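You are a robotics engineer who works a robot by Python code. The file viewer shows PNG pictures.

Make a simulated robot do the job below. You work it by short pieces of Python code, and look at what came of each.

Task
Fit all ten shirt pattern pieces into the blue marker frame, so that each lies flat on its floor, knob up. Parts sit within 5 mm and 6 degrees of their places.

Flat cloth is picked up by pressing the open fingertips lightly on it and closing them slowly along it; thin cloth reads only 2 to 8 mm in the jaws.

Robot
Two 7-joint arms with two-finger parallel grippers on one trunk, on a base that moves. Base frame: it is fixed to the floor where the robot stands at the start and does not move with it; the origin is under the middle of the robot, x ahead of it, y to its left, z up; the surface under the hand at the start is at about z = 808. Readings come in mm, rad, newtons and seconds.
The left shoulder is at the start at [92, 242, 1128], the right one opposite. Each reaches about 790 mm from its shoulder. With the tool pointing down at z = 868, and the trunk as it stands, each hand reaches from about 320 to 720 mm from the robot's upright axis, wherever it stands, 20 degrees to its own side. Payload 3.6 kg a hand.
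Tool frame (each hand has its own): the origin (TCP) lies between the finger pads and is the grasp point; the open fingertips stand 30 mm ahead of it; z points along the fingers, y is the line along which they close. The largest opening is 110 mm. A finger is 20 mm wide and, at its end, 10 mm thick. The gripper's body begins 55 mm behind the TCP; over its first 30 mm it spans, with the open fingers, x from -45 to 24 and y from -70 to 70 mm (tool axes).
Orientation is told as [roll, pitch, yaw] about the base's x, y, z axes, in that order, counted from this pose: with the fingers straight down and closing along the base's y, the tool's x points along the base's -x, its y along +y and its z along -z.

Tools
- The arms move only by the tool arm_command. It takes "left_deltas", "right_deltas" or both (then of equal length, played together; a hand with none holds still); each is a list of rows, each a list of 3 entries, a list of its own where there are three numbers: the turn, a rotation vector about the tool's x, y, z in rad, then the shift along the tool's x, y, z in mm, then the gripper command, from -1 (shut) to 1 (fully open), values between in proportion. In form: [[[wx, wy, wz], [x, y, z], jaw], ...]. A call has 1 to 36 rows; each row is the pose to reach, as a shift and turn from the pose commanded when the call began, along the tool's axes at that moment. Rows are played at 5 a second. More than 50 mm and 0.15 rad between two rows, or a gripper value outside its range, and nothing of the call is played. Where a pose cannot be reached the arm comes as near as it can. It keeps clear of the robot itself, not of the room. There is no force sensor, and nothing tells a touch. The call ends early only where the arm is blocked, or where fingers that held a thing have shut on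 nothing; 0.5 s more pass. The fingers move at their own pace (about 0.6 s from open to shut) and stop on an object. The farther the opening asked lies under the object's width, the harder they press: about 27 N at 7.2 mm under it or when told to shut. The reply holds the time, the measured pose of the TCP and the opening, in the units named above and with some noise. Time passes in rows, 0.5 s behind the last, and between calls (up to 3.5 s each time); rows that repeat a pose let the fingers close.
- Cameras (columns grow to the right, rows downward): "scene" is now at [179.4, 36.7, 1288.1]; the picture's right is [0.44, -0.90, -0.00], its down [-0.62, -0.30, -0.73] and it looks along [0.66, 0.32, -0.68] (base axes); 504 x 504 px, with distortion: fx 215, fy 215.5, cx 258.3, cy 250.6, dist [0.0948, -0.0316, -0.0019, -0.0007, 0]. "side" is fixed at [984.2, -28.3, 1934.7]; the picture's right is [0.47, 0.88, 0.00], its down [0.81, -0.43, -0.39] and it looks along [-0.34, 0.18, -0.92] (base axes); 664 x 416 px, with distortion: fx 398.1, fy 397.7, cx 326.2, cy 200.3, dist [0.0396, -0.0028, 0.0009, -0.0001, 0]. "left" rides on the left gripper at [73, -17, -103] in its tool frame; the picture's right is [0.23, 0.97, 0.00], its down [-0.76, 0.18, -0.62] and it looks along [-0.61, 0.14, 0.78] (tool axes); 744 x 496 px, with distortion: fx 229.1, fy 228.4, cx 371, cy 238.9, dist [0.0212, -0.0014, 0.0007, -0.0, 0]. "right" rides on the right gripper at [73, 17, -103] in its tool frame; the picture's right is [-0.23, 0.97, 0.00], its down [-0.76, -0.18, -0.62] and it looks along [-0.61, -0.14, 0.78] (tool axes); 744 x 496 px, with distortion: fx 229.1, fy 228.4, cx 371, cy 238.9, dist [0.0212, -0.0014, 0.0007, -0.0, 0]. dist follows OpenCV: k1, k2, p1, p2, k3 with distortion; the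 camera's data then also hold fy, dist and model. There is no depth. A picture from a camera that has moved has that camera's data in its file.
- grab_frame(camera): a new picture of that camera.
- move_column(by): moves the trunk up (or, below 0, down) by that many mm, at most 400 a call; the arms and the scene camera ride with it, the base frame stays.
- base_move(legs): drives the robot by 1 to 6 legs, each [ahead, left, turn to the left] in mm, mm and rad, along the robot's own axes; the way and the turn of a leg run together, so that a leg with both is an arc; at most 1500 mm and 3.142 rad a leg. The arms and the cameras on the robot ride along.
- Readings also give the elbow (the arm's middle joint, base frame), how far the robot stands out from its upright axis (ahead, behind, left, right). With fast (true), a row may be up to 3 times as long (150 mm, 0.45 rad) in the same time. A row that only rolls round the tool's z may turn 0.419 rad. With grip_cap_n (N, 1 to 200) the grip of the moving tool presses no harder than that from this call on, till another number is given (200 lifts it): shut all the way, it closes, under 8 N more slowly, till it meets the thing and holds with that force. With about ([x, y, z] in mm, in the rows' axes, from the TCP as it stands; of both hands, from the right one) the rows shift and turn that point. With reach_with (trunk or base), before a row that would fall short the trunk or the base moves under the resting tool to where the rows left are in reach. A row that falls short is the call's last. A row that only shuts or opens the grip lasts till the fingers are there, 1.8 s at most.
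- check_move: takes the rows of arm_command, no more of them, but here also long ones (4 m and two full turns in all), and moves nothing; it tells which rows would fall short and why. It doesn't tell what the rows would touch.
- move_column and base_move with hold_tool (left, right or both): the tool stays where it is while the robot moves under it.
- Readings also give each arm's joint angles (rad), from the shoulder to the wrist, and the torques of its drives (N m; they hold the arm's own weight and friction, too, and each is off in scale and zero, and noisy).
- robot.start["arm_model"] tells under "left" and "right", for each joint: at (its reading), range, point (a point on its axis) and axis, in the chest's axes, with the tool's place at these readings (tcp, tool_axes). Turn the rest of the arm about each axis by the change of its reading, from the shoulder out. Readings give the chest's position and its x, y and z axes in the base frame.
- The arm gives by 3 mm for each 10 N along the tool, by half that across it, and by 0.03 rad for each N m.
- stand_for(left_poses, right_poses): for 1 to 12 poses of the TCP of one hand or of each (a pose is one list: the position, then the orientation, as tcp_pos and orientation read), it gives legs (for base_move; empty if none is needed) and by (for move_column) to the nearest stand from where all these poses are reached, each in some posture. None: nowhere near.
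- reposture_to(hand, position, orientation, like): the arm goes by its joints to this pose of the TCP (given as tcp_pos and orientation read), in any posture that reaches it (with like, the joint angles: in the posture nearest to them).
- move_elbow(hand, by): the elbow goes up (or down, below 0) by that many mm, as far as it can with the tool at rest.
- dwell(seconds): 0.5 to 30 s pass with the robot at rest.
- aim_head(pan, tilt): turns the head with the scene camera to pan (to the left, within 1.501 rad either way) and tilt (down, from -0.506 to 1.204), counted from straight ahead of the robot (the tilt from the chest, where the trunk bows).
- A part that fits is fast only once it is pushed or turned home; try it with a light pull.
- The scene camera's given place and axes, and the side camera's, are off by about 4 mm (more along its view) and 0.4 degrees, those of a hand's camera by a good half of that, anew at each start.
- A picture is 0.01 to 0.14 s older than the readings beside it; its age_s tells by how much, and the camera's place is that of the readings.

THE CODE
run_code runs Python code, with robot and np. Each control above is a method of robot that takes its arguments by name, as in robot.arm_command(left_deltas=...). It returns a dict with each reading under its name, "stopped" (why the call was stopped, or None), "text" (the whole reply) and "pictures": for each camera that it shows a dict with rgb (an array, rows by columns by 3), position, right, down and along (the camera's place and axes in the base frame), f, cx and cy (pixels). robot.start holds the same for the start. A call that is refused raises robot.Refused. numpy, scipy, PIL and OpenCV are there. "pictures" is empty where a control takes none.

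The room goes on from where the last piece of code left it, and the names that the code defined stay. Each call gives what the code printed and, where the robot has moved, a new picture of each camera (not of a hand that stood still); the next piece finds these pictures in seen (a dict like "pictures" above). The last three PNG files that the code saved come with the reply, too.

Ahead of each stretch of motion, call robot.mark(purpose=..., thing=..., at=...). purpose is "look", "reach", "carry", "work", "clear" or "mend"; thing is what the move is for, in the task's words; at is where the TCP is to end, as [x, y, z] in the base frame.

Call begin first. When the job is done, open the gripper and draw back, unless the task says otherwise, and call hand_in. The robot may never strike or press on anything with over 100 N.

Request:
begin()

```text
The code runs in /workdir/runs/start0.
time: 0.0
left_tcp_pos: [342.9, 335.0, 1053.6]
left_orientation: [0.001, 0.001, 0.001]
left_finger_gap: 109.8
left_joint angles: [1.754, 1.396, -1.079, 2.334, 2.861, -2.457, 1.948]
left_joint torques: [6.79, 0.11, 7.0, -1.96, 0.05, -0.05, -0.07]
left_elbow: [173.0, 545.7, 1140.9]
right_tcp_pos: [450.4, -79.0, 1082.2]
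right_orientation: [-0.001, 0.001, -0.001]
right_finger_gap: 110.2
right_joint angles: [2.281, 0.447, -1.721, 1.798, -1.709, 1.88, -2.431]
right_joint torques: [11.73, -0.85, 8.57, -3.82, -0.09, 0.13, 0.08]
right_elbow: [351.2, -348.7, 1267.0]
trunk travel left (down, up): [-245.0, 518.0]
robot x, y, heading: [1.3, -0.1, 0.002]
stands out: [510.0, 270.0, 613.0, 412.0]
chest position: [73.3, -0.7, 1130.8]
chest axes: [[0.9794, 0.0, -0.202], [0.0, 1.0, -0.0001], [0.202, 0.0001, 0.9794]]
head pan, tilt: [0.452, 0.752]
at 0 s; pictures: scene, right, left, side
```

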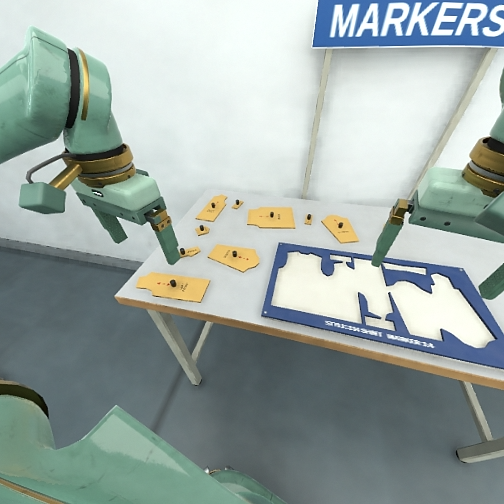

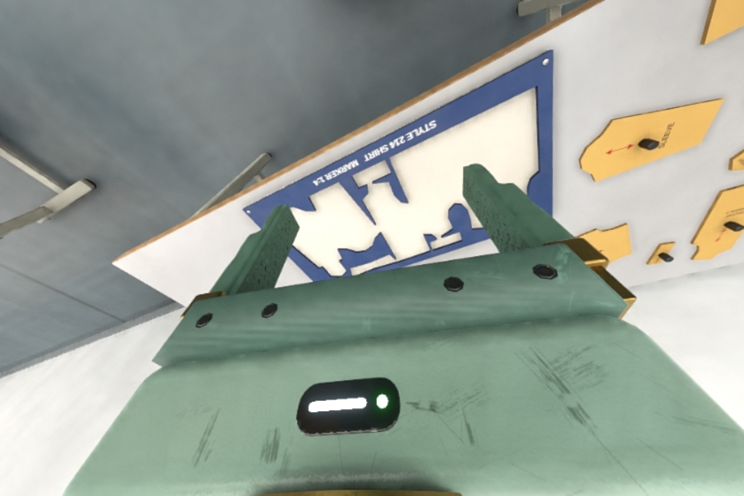

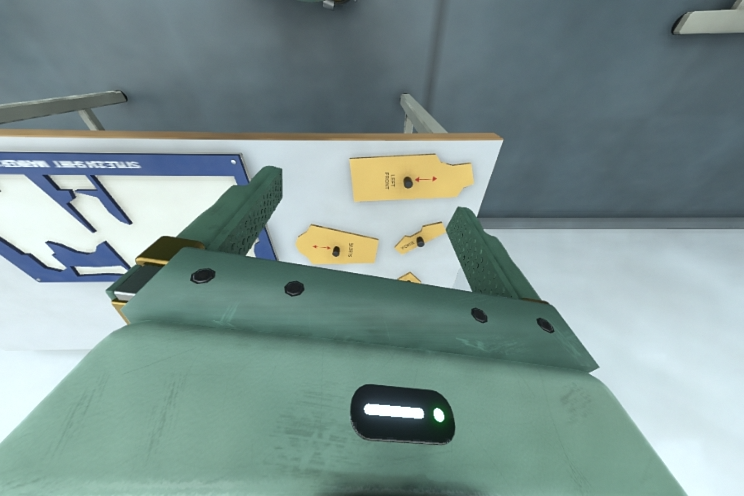

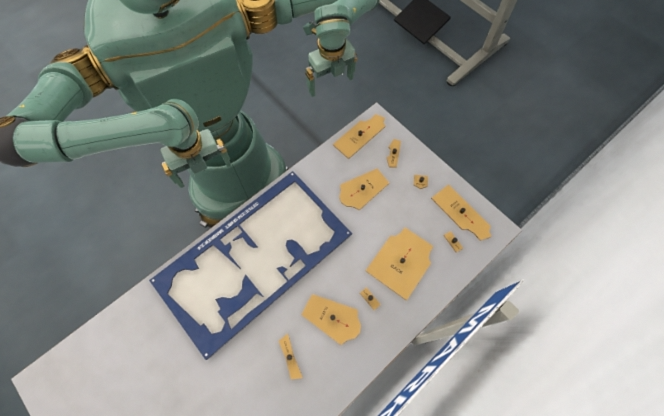

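```python
import cv2, json, os
from PIL import Image
S=robot.start
print(S.keys())
for k,v in S['pictures'].items():
    print(k,{a:(b if a!='rgb' else b.shape) for a,b in v.items()})
print(S['arm_model'])
print(os.listdir('.'))
im=S['pictures']['side']['rgb']
Image.fromarray(im[80:400,130:540]).resize((1640,1280),Image.LANCZOS).save('side_big.png')
```

```text
dict_keys(['stopped', 'text', 'time', 'left_tcp_pos', 'left_orientation', 'left_finger_gap', 'left_joint angles', 'left_joint torques', 'left_elbow', 'right_tcp_pos', 'right_orientation', 'right_finger_gap', 'right_joint angles', 'right_joint torques', 'right_elbow', 'trunk travel left (down, up)', 'robot x, y, heading', 'stands out', 'chest position', 'chest axes', 'head pan, tilt', 'pictures', 'arm_model'])
scene {'position': array([ 179.4,   36.7, 1288.1]), 'right': array([ 4.370e-01, -8.995e-01, -1.000e-04]), 'down': array([-0.6153, -0.2988, -0.7295]), 'along': array([ 0.6561,  0.3188, -0.684 ]), 'f': 215.0, 'cx': 258.3, 'cy': 250.6, 'fy': 215.5, 'dist': array([ 0.0948, -0.0316, -0.0019, -0.0007,  0.    ]), 'model': 'radial', 'age_s': 0.035, 'rgb': (504, 504, 3)}
right {'position': array([ 377.2,  -61.6, 1185.4]), 'right': array([ 2.274e-01,  9.738e-01, -2.000e-04]), 'down': array([ 0.7623, -0.1779,  0.6223]), 'along': array([ 0.6059, -0.1417, -0.7828]), 'f': 229.1, 'cx': 371.0, 'cy': 238.9, 'fy': 228.4, 'dist': array([ 0.0212, -0.0014,  0.0007, -0.    ,  0.    ]), 'model': 'radial', 'age_s': 0.048, 'rgb': (496, 744, 3)}
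left {'position': array([ 268.4,  317.3, 1157.1]), 'right': array([-2.296e-01,  9.733e-01, -5.000e-04]), 'down': array([0.7611, 0.18  , 0.6231]), 'along': array([ 0.6066,  0.1427, -0.7821]), 'f': 229.1, 'cx': 371.0, 'cy': 238.9, 'fy': 228.4, 'dist': array([ 0.0212, -0.0014,  0.0007, -0.    ,  0.    ]), 'model': 'radial', 'age_s': 0.052, 'rgb': (496, 744, 3)}
side {'position': array([ 984.2,  -28.3, 1934.7]), 'right': array([0.4724, 0.8814, 0.    ]), 'down': array([ 0.8114, -0.4348, -0.3906]), 'along': array([-0.3442,  0.1845, -0.9206]), 'f': 398.1, 'cx': 326.2, 'cy': 200.3, 'fy': 397.7, 'dist': array([ 0.0396, -0.0028,  0.0009, -0.0001,  0.    ]), 'model': 'radial', 'age_s': 0.094, 'rgb': (416, 664, 3)}
{'left': {'at': [1.75458, 1.39557, -1.07931, 2.33281, 2.8599, -2.45795, 1.94779], 'range': [[-1.15192, 2.96706], [-0.40143, 2.56563], [-2.56563, 2.56563], [0.03491, 2.51327], [-2.86234, 2.86234], [-2.86234, 2.86234], [-3.00197, 3.00197]], 'point': [[19.4, 173.5, 0.2], [19.4, 241.6, 0.2], [35.4, 333.7, 3.2], [95.2, 544.3, 28.4], [154.5, 489.1, 81.1], [240.0, 334.2, 165.0], [251.1, 334.1, 111.1]], 'axis': [[0.0, -1.0, -0.0001], [-0.1832, -0.0001, 0.9831], [-0.1714, -0.9847, -0.0321], [0.6183, -0.0822, -0.7816], [-0.4366, 0.791, -0.4285], [-0.89, 0.3181, 0.3267], [-0.2024, 0.0002, 0.9793]], 'slides': [False, False, False, False, False, False, False], 'tcp': [278.4, 334.1, -21.1], 'tool_axes': [[-0.9793, -0.001, -0.2024], [-0.001, 1.0, -0.0004], [0.2024, -0.0002, -0.9793]]}, 'right': {'at': [2.28149, 0.44715, -1.72037, 1.79786, -1.70955, 1.87902, -2.43159], 'range': [[-1.15192, 2.96706], [-0.40143, 2.56563], [-2.56563, 2.56563], [0.03491, 2.51327], [-2.86234, 2.86234], [-2.86234, 2.86234], [-3.00197, 3.00197]], 'point': [[19.4, -173.8, 0.2], [19.4, -241.9, 0.1], [83.3, -282.3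, 55.2], [244.8, -350.8, 188.6], [290.6, -268.2, 209.1], [340.9, -79.0, 214.9], [352.0, -79.0, 161.1]], 'axis': [[0.0, -1.0, -0.0001], [0.6527, 0.0001, -0.7576], [0.6831, -0.4325, 0.5885], [-0.5966, 0.1342, 0.7912], [0.2567, 0.966, 0.0296], [-0.4523, 0.6564, -0.6037], [0.2015, 0.0, -0.9795]], 'slides': [False, False, False, False, False, False, False], 'tcp': [379.2, -79.0, 28.8], 'tool_axes': [[-0.9795, -0.0004, -0.2015], [-0.0004, 1.0, -0.0001], [0.2015, 0.0, -0.9795]]}}
['now.json', '.link', '.new', '.mark', '.shown', 'printed.txt', 'pics']
at 0 s; pictures: side_big.png
```

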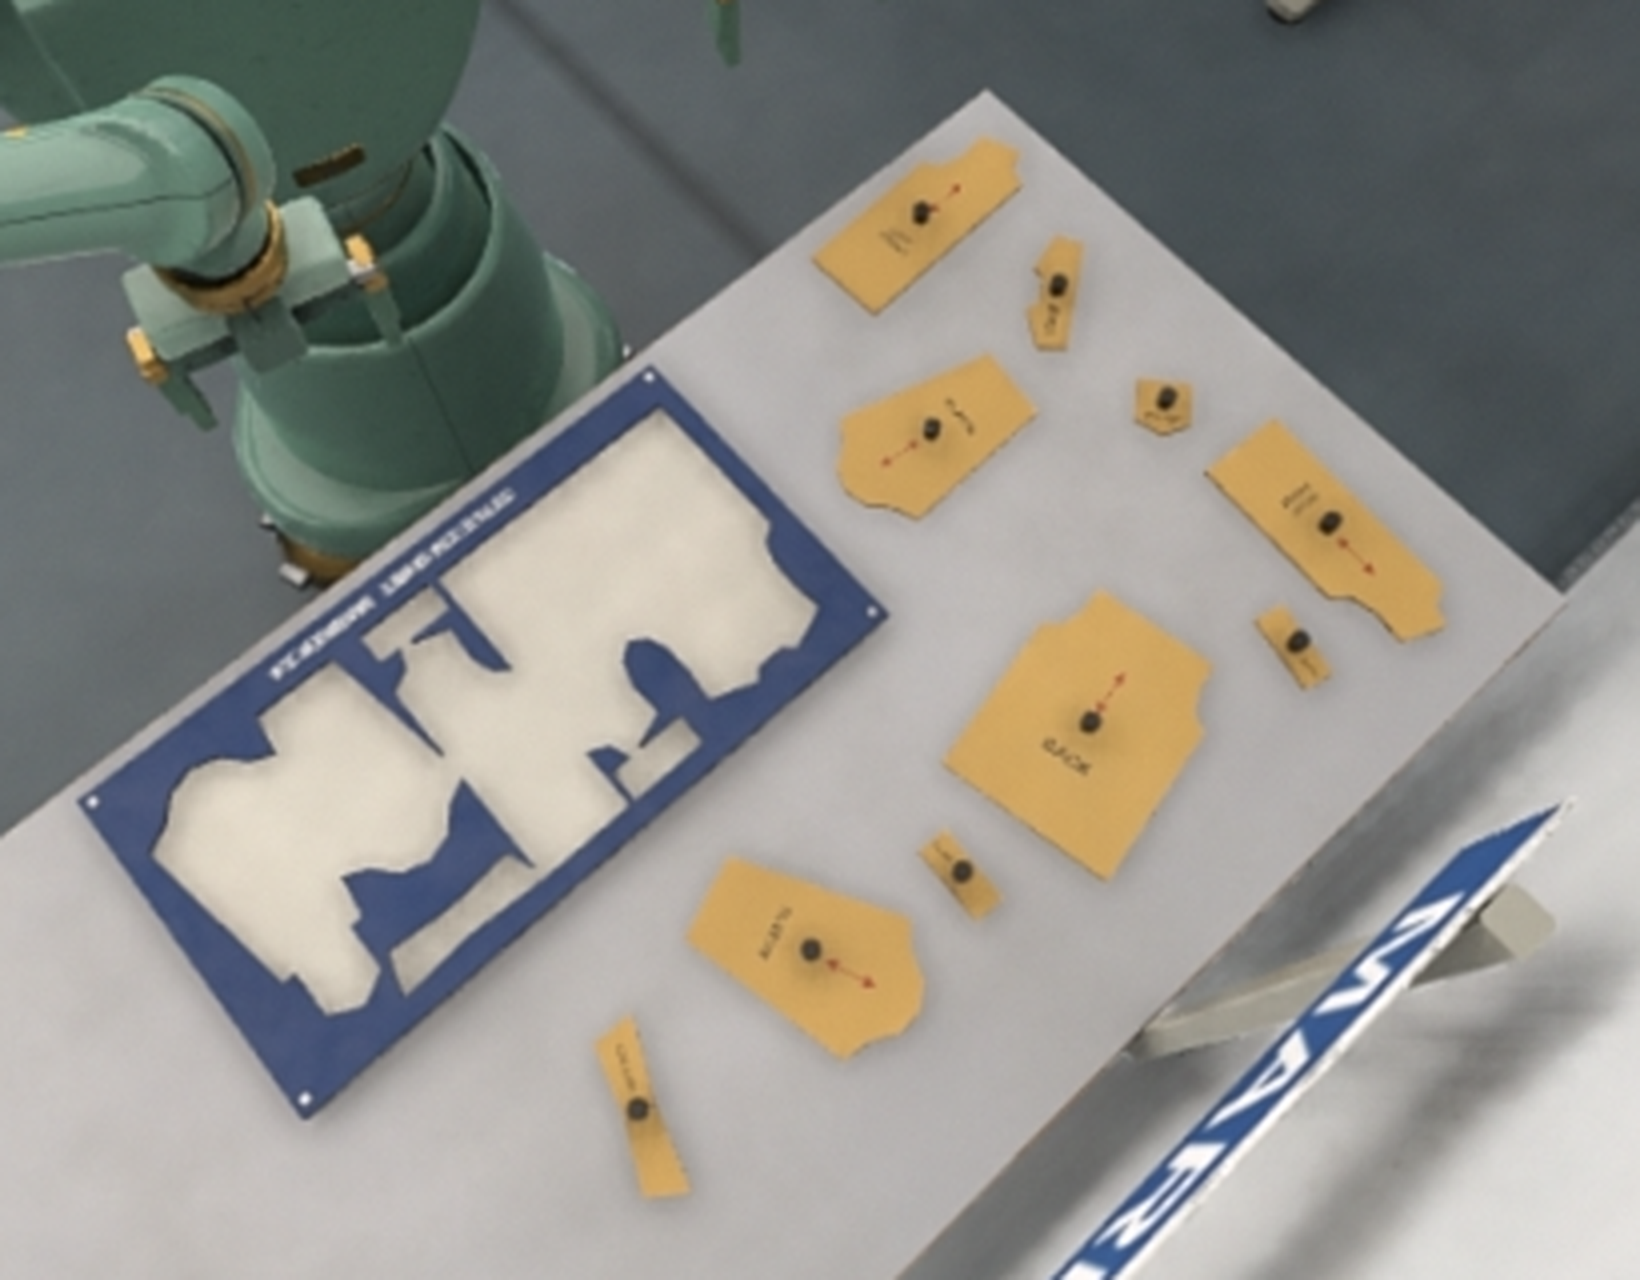

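```python
from scipy.spatial.transform import Rotation as Rot
from scipy import ndimage as ndi, optimize as opt
def cam_of(p):
    return {k:(np.array(v,float) if k in('position','right','down','along','dist') else v) for k,v in p.items() if k!='rgb'}
def camR(c):
    R=np.array([c['right'],c['down'],c['along']],float)
    u,s,vt=np.linalg.svd(R); return u@vt
def proj(c,P):
    P=np.asarray(P,float); sh=P.shape[:-1]
    q=(P.reshape(-1,3)-c['position'])@camR(c).T
    x=q[:,0]/q[:,2]; y=q[:,1]/q[:,2]
    k1,k2,p1,p2,k3=c['dist']; r2=x*x+y*y
    d=1+k1*r2+k2*r2*r2+k3*r2**3
    xd=x*d+2*p1*x*y+p2*(r2+2*x*x); yd=y*d+p1*(r2+2*y*y)+2*p2*x*y
    uv=np.stack([c['f']*xd+c['cx'],c['fy']*yd+c['cy']],-1)
    uv[(q[:,2]<=0)|(r2>6)]=-1e4
    return uv.reshape(*sh,2)
def rays(c,uv):
    uv=np.asarray(uv,float).reshape(-1,1,2)
    K=np.array([[c['f'],0,c['cx']],[0,c['fy'],c['cy']],[0,0,1]])
    n=cv2.undistortPointsIter(uv,K,np.array(c['dist']),None,None,(3,50,1e-9)).reshape(-1,2)
    d=np.c_[n,np.ones(len(n))]@camR(c)
    return d/np.linalg.norm(d,axis=1,keepdims=True)
def back(c,uv,z):
    d=rays(c,uv); t=(z-c['position'][2])/d[:,2]
    return c['position']+d*t[:,None]
def tri(obs):
    A=np.zeros((3,3));b=np.zeros(3)
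    for c,uv in obs:
        d=rays(c,uv)[0];M=np.eye(3)-np.outer(d,d);A+=M;b+=M@c['position']
    p=np.linalg.solve(A,b)
    return p,[np.round(proj(c,p)-uv,1) for c,uv in obs]
def rect(img,c,z,x0,x1,y0,y1,s=1.0,interp=cv2.INTER_CUBIC):
    # top view: up=+x, right=-y ; pixel(i,j): x=x1-i/s,y=y1-j/s
    X,Y=np.meshgrid(x1-np.arange(int((x1-x0)*s))/s,y1-np.arange(int((y1-y0)*s))/s,indexing='ij')
    uv=proj(c,np.stack([X,Y,np.full_like(X,z)],-1)).astype(np.float32)
    return cv2.remap(img,uv[...,0],uv[...,1],interp)
def grab(cam,n=1):
    ims=[];cs=[]
    for i in range(n):
        r=robot.grab_frame(camera=cam); p=r['pictures'][cam]
        ims.append(p['rgb'].astype(np.float32)); cs.append(cam_of(p))
    c=dict(cs[-1])
    for k in('position','right','down','along'): c[k]=np.mean([x[k] for x in cs],0)
    return np.mean(ims,0),c,r
def save(im,name): Image.fromarray(np.clip(im,0,255).astype(np.uint8)).save(name)
V0={}
for k in('side','scene','left','right'):
    im,c,r=grab(k,4); V0[k]=(im,c); print(k,r['time'] if 'time' in r else r.keys(),c['position'])
print(r['text'])
save(rect(*V0['side'],808,300,1000,-450,650,1.5),'a.png')
save(rect(*V0['scene'],808,300,1000,-450,650,1.5),'b.png')
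save(rect(*V0['right'],808,300,1000,-450,650,1.5),'c.png')
```

```text
side dict_keys(['stopped', 'text', 'taken', 'pictures']) [ 984.2  -28.3 1934.7]
scene dict_keys(['stopped', 'text', 'taken', 'pictures']) [ 179.4   36.7 1288.1]
left dict_keys(['stopped', 'text', 'taken', 'pictures']) [ 268.4  317.3 1157.1]
right dict_keys(['stopped', 'text', 'taken', 'pictures']) [ 377.2  -61.6 1185.4]
taken
at 0 s; pictures: a.png, b.png, c.png
```

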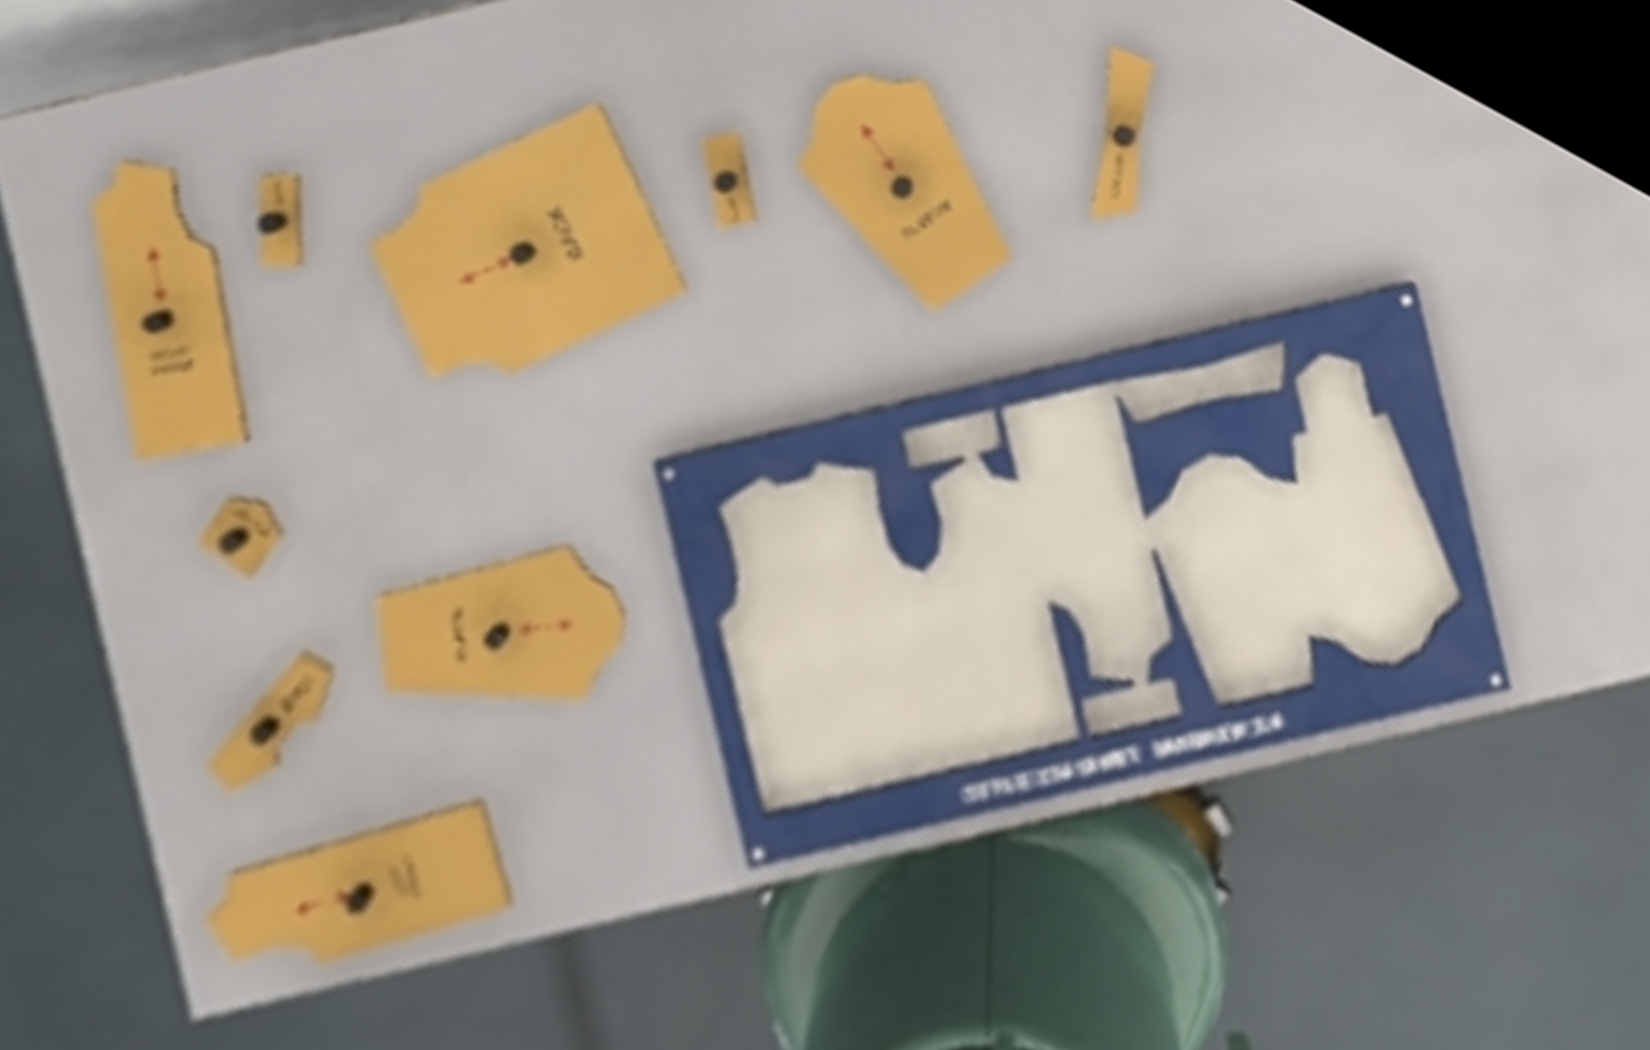

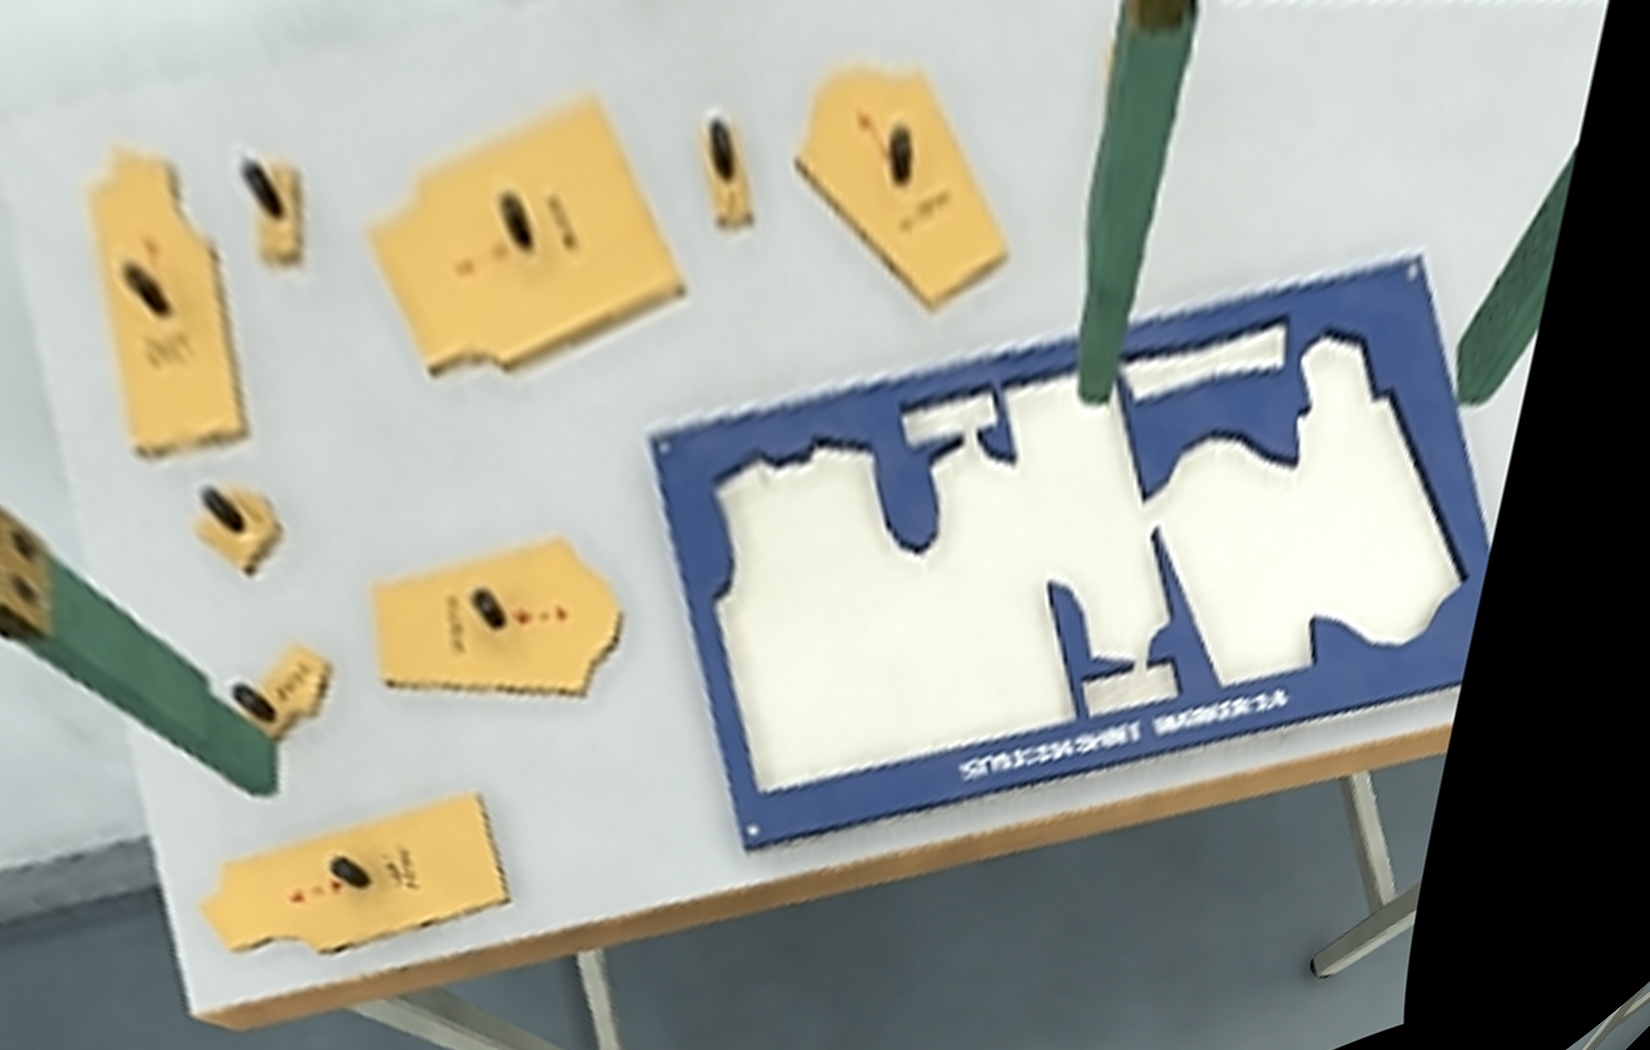

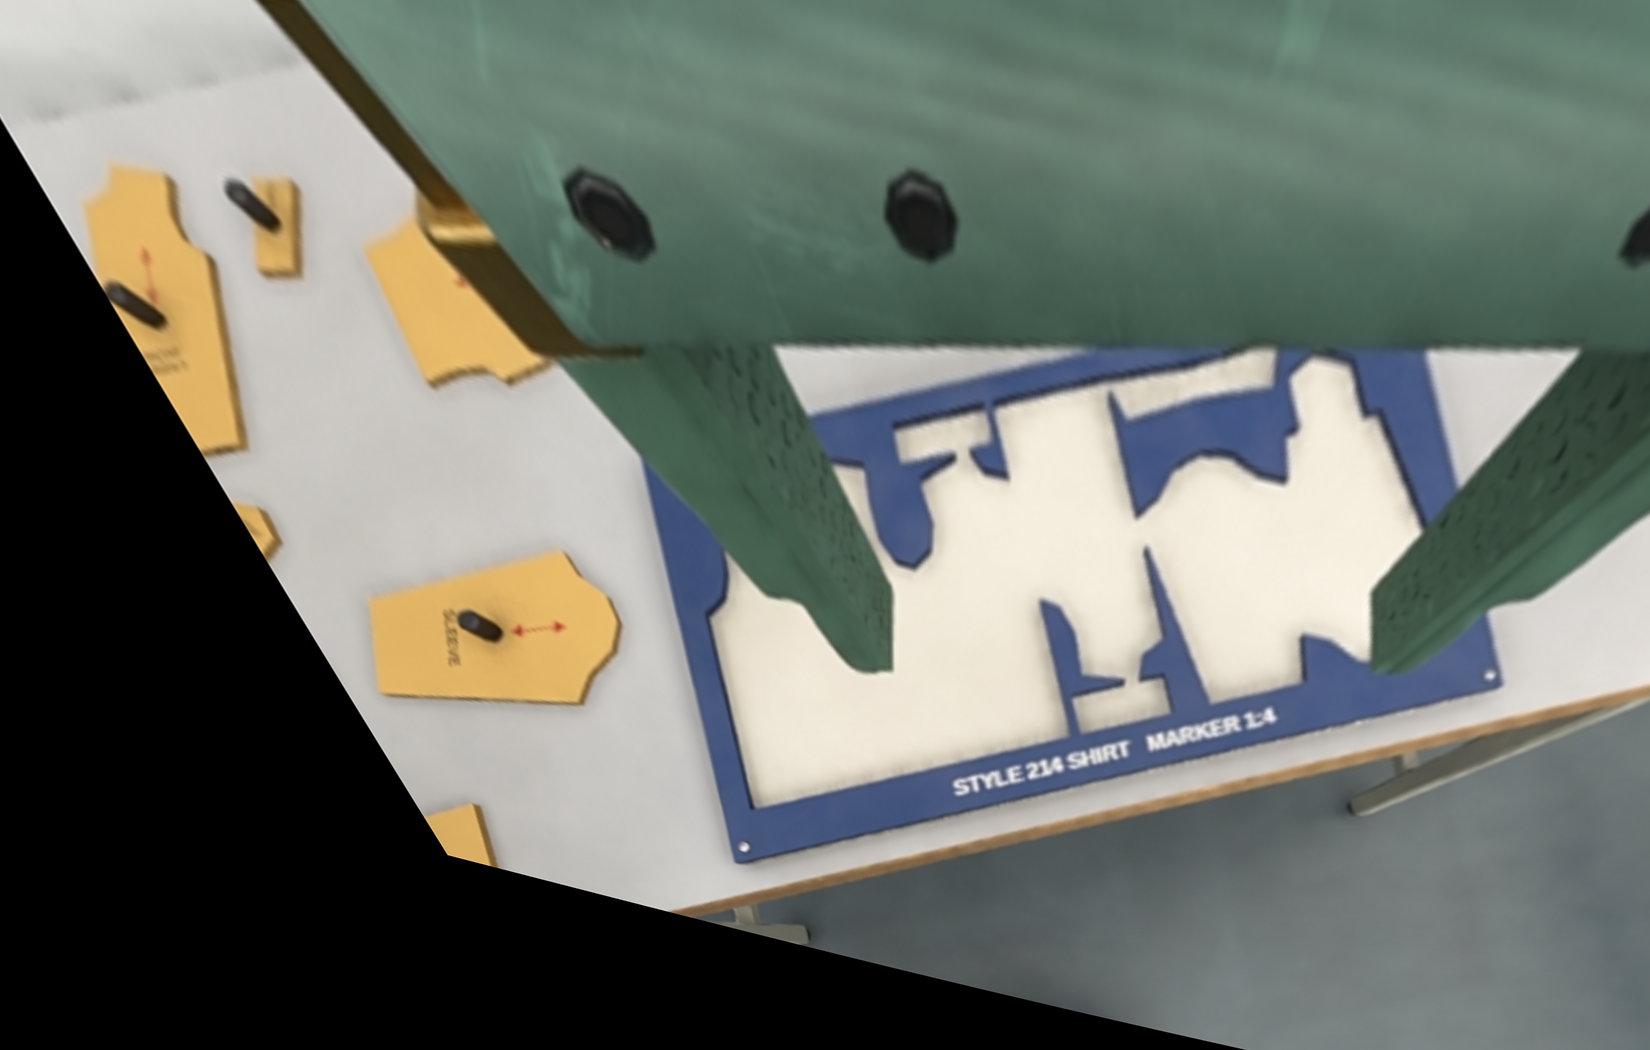

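```python
def crop(im,x0,y0,x1,y1,s):
    return cv2.resize(im[y0:y1,x0:x1].astype(np.float32),None,fx=s,fy=s,interpolation=cv2.INTER_CUBIC)
save(crop(V0['left'][0],280,120,520,290,7),'a.png')
save(crop(V0['right'][0],500,0,744,290,5),'b.png')
save(crop(V0['right'][0],230,40,570,290,5),'c.png')
```

```text
at 0 s; pictures: a.png, b.png, c.png
```

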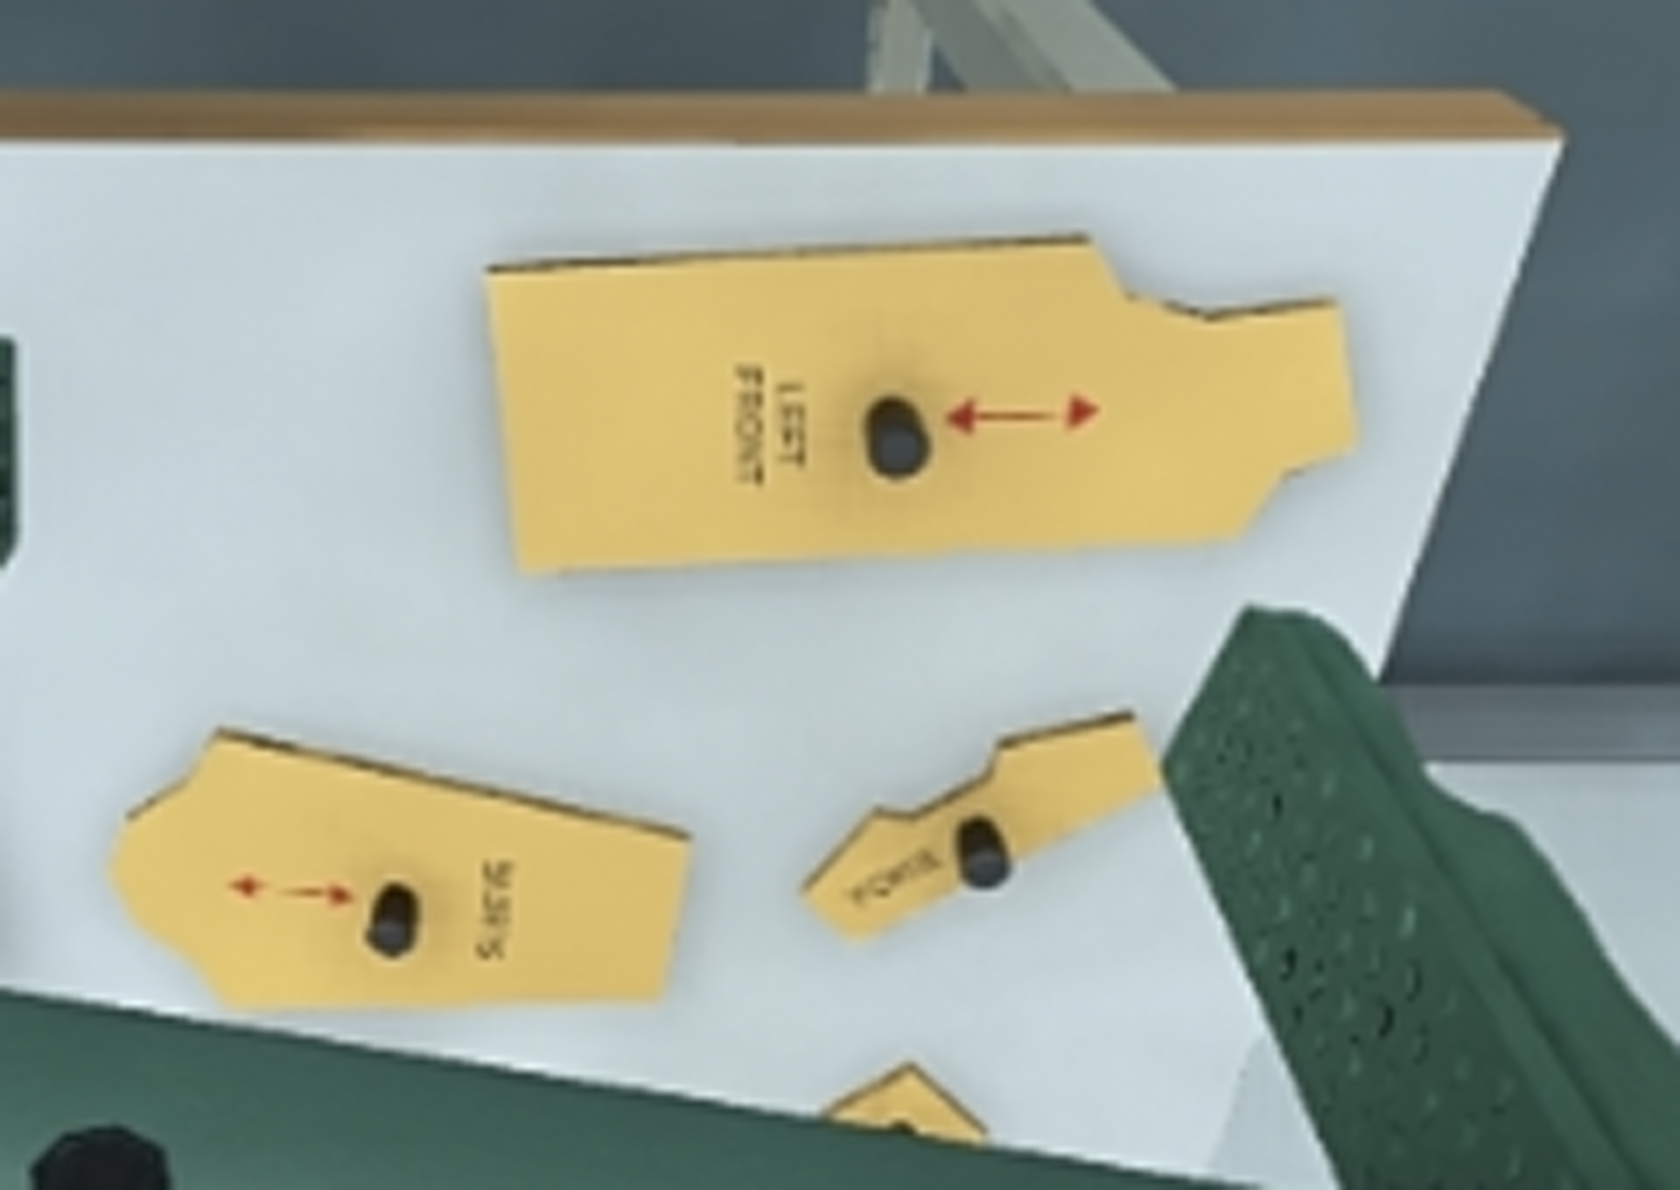

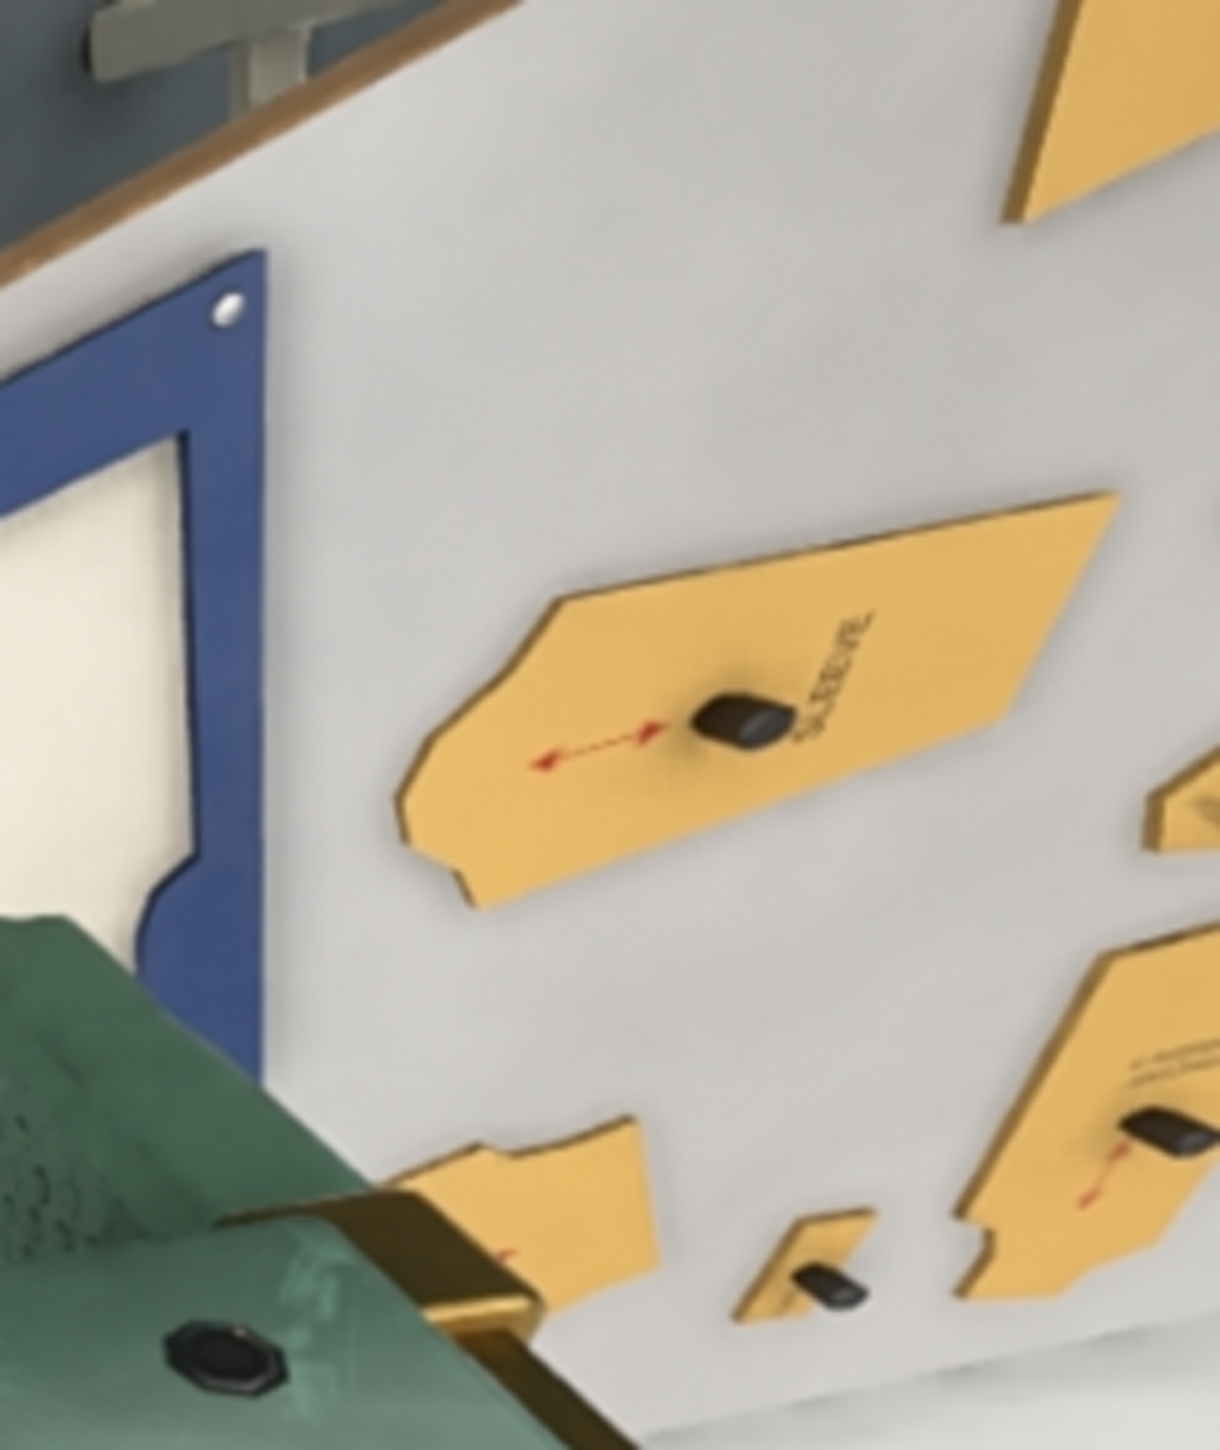

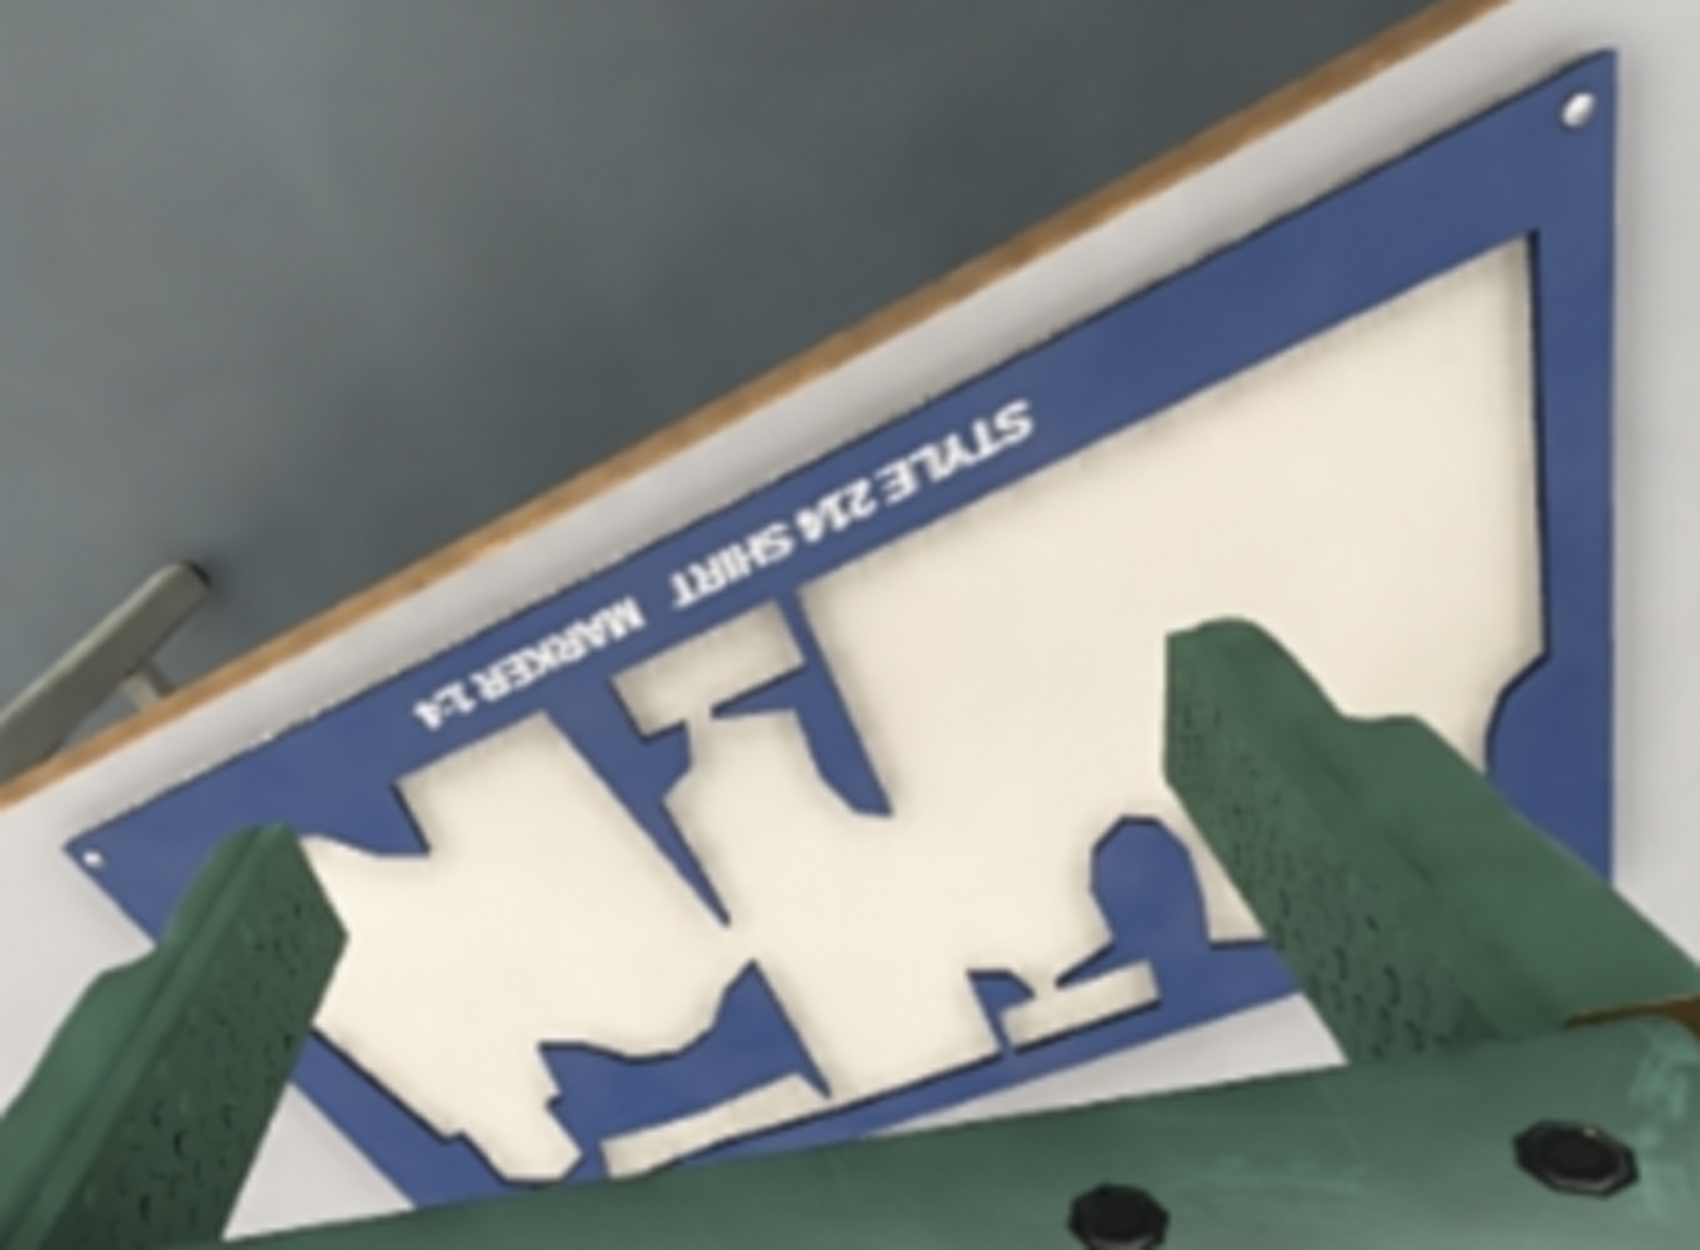

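```python
def cp(x0,y0,s): return lambda X,Y:np.array([x0+(X+.5)/s-.5,y0+(Y+.5)/s-.5])
L=cp(280,120,7);Rb=cp(500,0,5);Rc=cp(230,40,5);Sd=cp(130,80,4)
def rp(cam): return lambda X,Y:proj(V0[cam][1],np.array([1000-Y/1.5,650-X/1.5,808.]))
Sc=rp('scene');Sr=rp('side')
pts={
'scrA':{'side':Sd(649,376),'right':Rb(228,309),'scene':Sc(753,830),'left':np.array([233.5,161.5])},
'scrB':{'side':Sd(872,611),'scene':Sc(664,447)},
'scrC':{'side':Sd(304,1098),'scene':Sc(1413,271)},
'scrD':{'side':Sd(93,802),'right':Rc(93,858)},
'tab':{'side':Sd(987,89),'left':L(1566,141),'scene':Sc(193,1014)},
'lf1':{'side':Sd(814,260),'left':L(487,277),'scene':Sc(505,897)},
'lf2':{'side':Sd(876,313),'left':L(520,577),'right':Rb(1025,223),'scene':Sc(476,793)},
'sl1':{'side':Sd(842,413),'left':L(220,740),'right':Rb(566,602),'scene':Sc(582,690)},
'sl2':{'side':Sd(990,353),'left':L(692,842),'right':Rb(1122,494),'scene':Sc(383,680)},
'sl3':{'side':Sd(1037,410),'left':L(663,1000),'right':Rb(1003,718),'scene':Sc(371,585)},
'sl4':{'side':Sd(917,518),'left':L(226,1013),'right':Rb(484,908),'scene':Sc(562,535)},
'kn':{'left':L(391,935),'right':Rb(770,728),'side':Sd(933,425)},
'knlf':{'left':L(898,450),'side':Sd(922,209)},
'fr1':{'side':Sd(661,405),'right':Rc(1538,230),'scene':Sc(758,792)},
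'fr2':{'side':Sr(1078,735),'right':Rc(799,588),'scene':Sc(1074,717)},
'fr3':{'side':Sr(1220,706),'right':Rc(543,709),'scene':Sc(1224,686)},
}
def adj(c,e):
    c=dict(c);R=camR(c)@Rot.from_rotvec(e[3:]*1e-3).as_matrix().T
    c['position']=c['position']+e[:3];c['right'],c['down'],c['along']=R;return c
cams=['side','scene','left','right'];names=list(pts)
x0=np.r_[np.zeros(24),np.concatenate([tri([(V0[k][1],v) for k,v in pts[n].items()])[0] for n in names])]
def f(x):
    C={k:adj(V0[k][1],x[6*i:6*i+6]) for i,k in enumerate(cams)};r=[]
    for j,n in enumerate(names):
        for k,v in pts[n].items(): r+=list((proj(C[k],x[24+3*j:27+3*j])-v)/.35)
    r+=list(x[:24]/np.r_[[3]*3,[5]*3,[3]*3,[5]*3,[1.6]*3,[3]*3,[1.6]*3,[3]*3]);return np.array(r)
s=opt.least_squares(f,x0);np.set_printoptions(precision=2,suppress=True,linewidth=160)
print(s.cost,s.x[:24].reshape(4,6))
P0={n:s.x[24+3*j:27+3*j] for j,n in enumerate(names)}
for n in names: print(n,P0[n])
C0={k:adj(V0[k][1],s.x[6*i:6*i+6]) for i,k in enumerate(cams)}
E0=s.x[:24].reshape(4,6).copy()
d=P0['scrD']-P0['scrA'];print(np.degrees(np.arctan2(d[0],-d[1])),np.linalg.norm(d));d=P0['scrB']-P0['scrA'];print(np.degrees(np.arctan2(d[1],d[0])),np.linalg.norm(d))
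```

```text
29.446422611894974 [[-0.61  1.66 -1.84  1.49  0.07 -0.69]
 [-2.84 -0.67 -1.82  5.32  5.3   1.18]
 [-0.03  1.   -0.09  1.56 -0.77 -2.19]
 [ 1.01 -1.28  1.13 -2.57 -1.13  0.92]]
scrA [435.61 147.72 816.2 ]
scrB [685.82 206.49 814.17]
scrC [ 799.94 -282.31  811.95]
scrD [ 549.65 -341.17  814.52]
tab [318.88 527.7  804.07]
lf1 [396.6  314.59 805.58]
lf2 [466.06 334.51 807.71]
sl1 [534.28 265.18 806.24]
sl2 [539.73 396.94 807.04]
sl3 [601.47 403.25 807.65]
sl4 [634.6  275.28 808.75]
kn [578.85 319.92 824.27]
knlf [407.1  410.02 823.76]
fr1 [460.94 144.83 814.32]
fr2 [511.   -63.39 810.42]
fr3 [ 530.87 -158.96  812.23]
13.130433206142877 502.02133226547187
13.218002925841029 257.027727394784
at 0 s; pictures: none, as the robot has not moved
```

```python
def R2(t): return np.array([[np.cos(t),-np.sin(t)],[np.sin(t),np.cos(t)]])
def tf(pose,p): return np.asarray(p,float)@R2(pose[2]).T+np.asarray(pose[:2])
def itf(pose,p): return (np.asarray(p,float)-np.asarray(pose[:2]))@R2(pose[2])
def comp(a,b): return np.r_[tf(a,b[:2]),a[2]+b[2]]
def inv(a): return np.r_[itf(a,[0,0]),-a[2]]
def wrap(a): return (a+np.pi)%(2*np.pi)-np.pi
def z3(p,z): p=np.asarray(p,float); return np.concatenate([p,np.full(p.shape[:-1]+(1,),z)],-1)
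def rectp(img,c,pose,z,u0,u1,v0,v1,s,grid=0):
    U,Vv=np.meshgrid(u0+np.arange(int((u1-u0)*s))/s,v1-np.arange(int((v1-v0)*s))/s)
    uv=proj(c,z3(tf(pose,np.stack([U,Vv],-1)),z)).astype(np.float32)
    return cv2.remap(img.astype(np.float32),uv[...,0],uv[...,1],cv2.INTER_CUBIC)
FP=np.r_[np.mean([P0['scr'+k][:2] for k in 'ABCD'],0),np.radians(13.17-90)]
print(FP)
for k,n in(('side','a'),('scene','b'),('right','c')):
    save(rectp(V0[k][0],C0[k],FP,812,-275,275,-150,150,3),n+'.png')
```

```text
[617.76 -67.32  -1.34]
at 0 s; pictures: a.png, b.png, c.png
```

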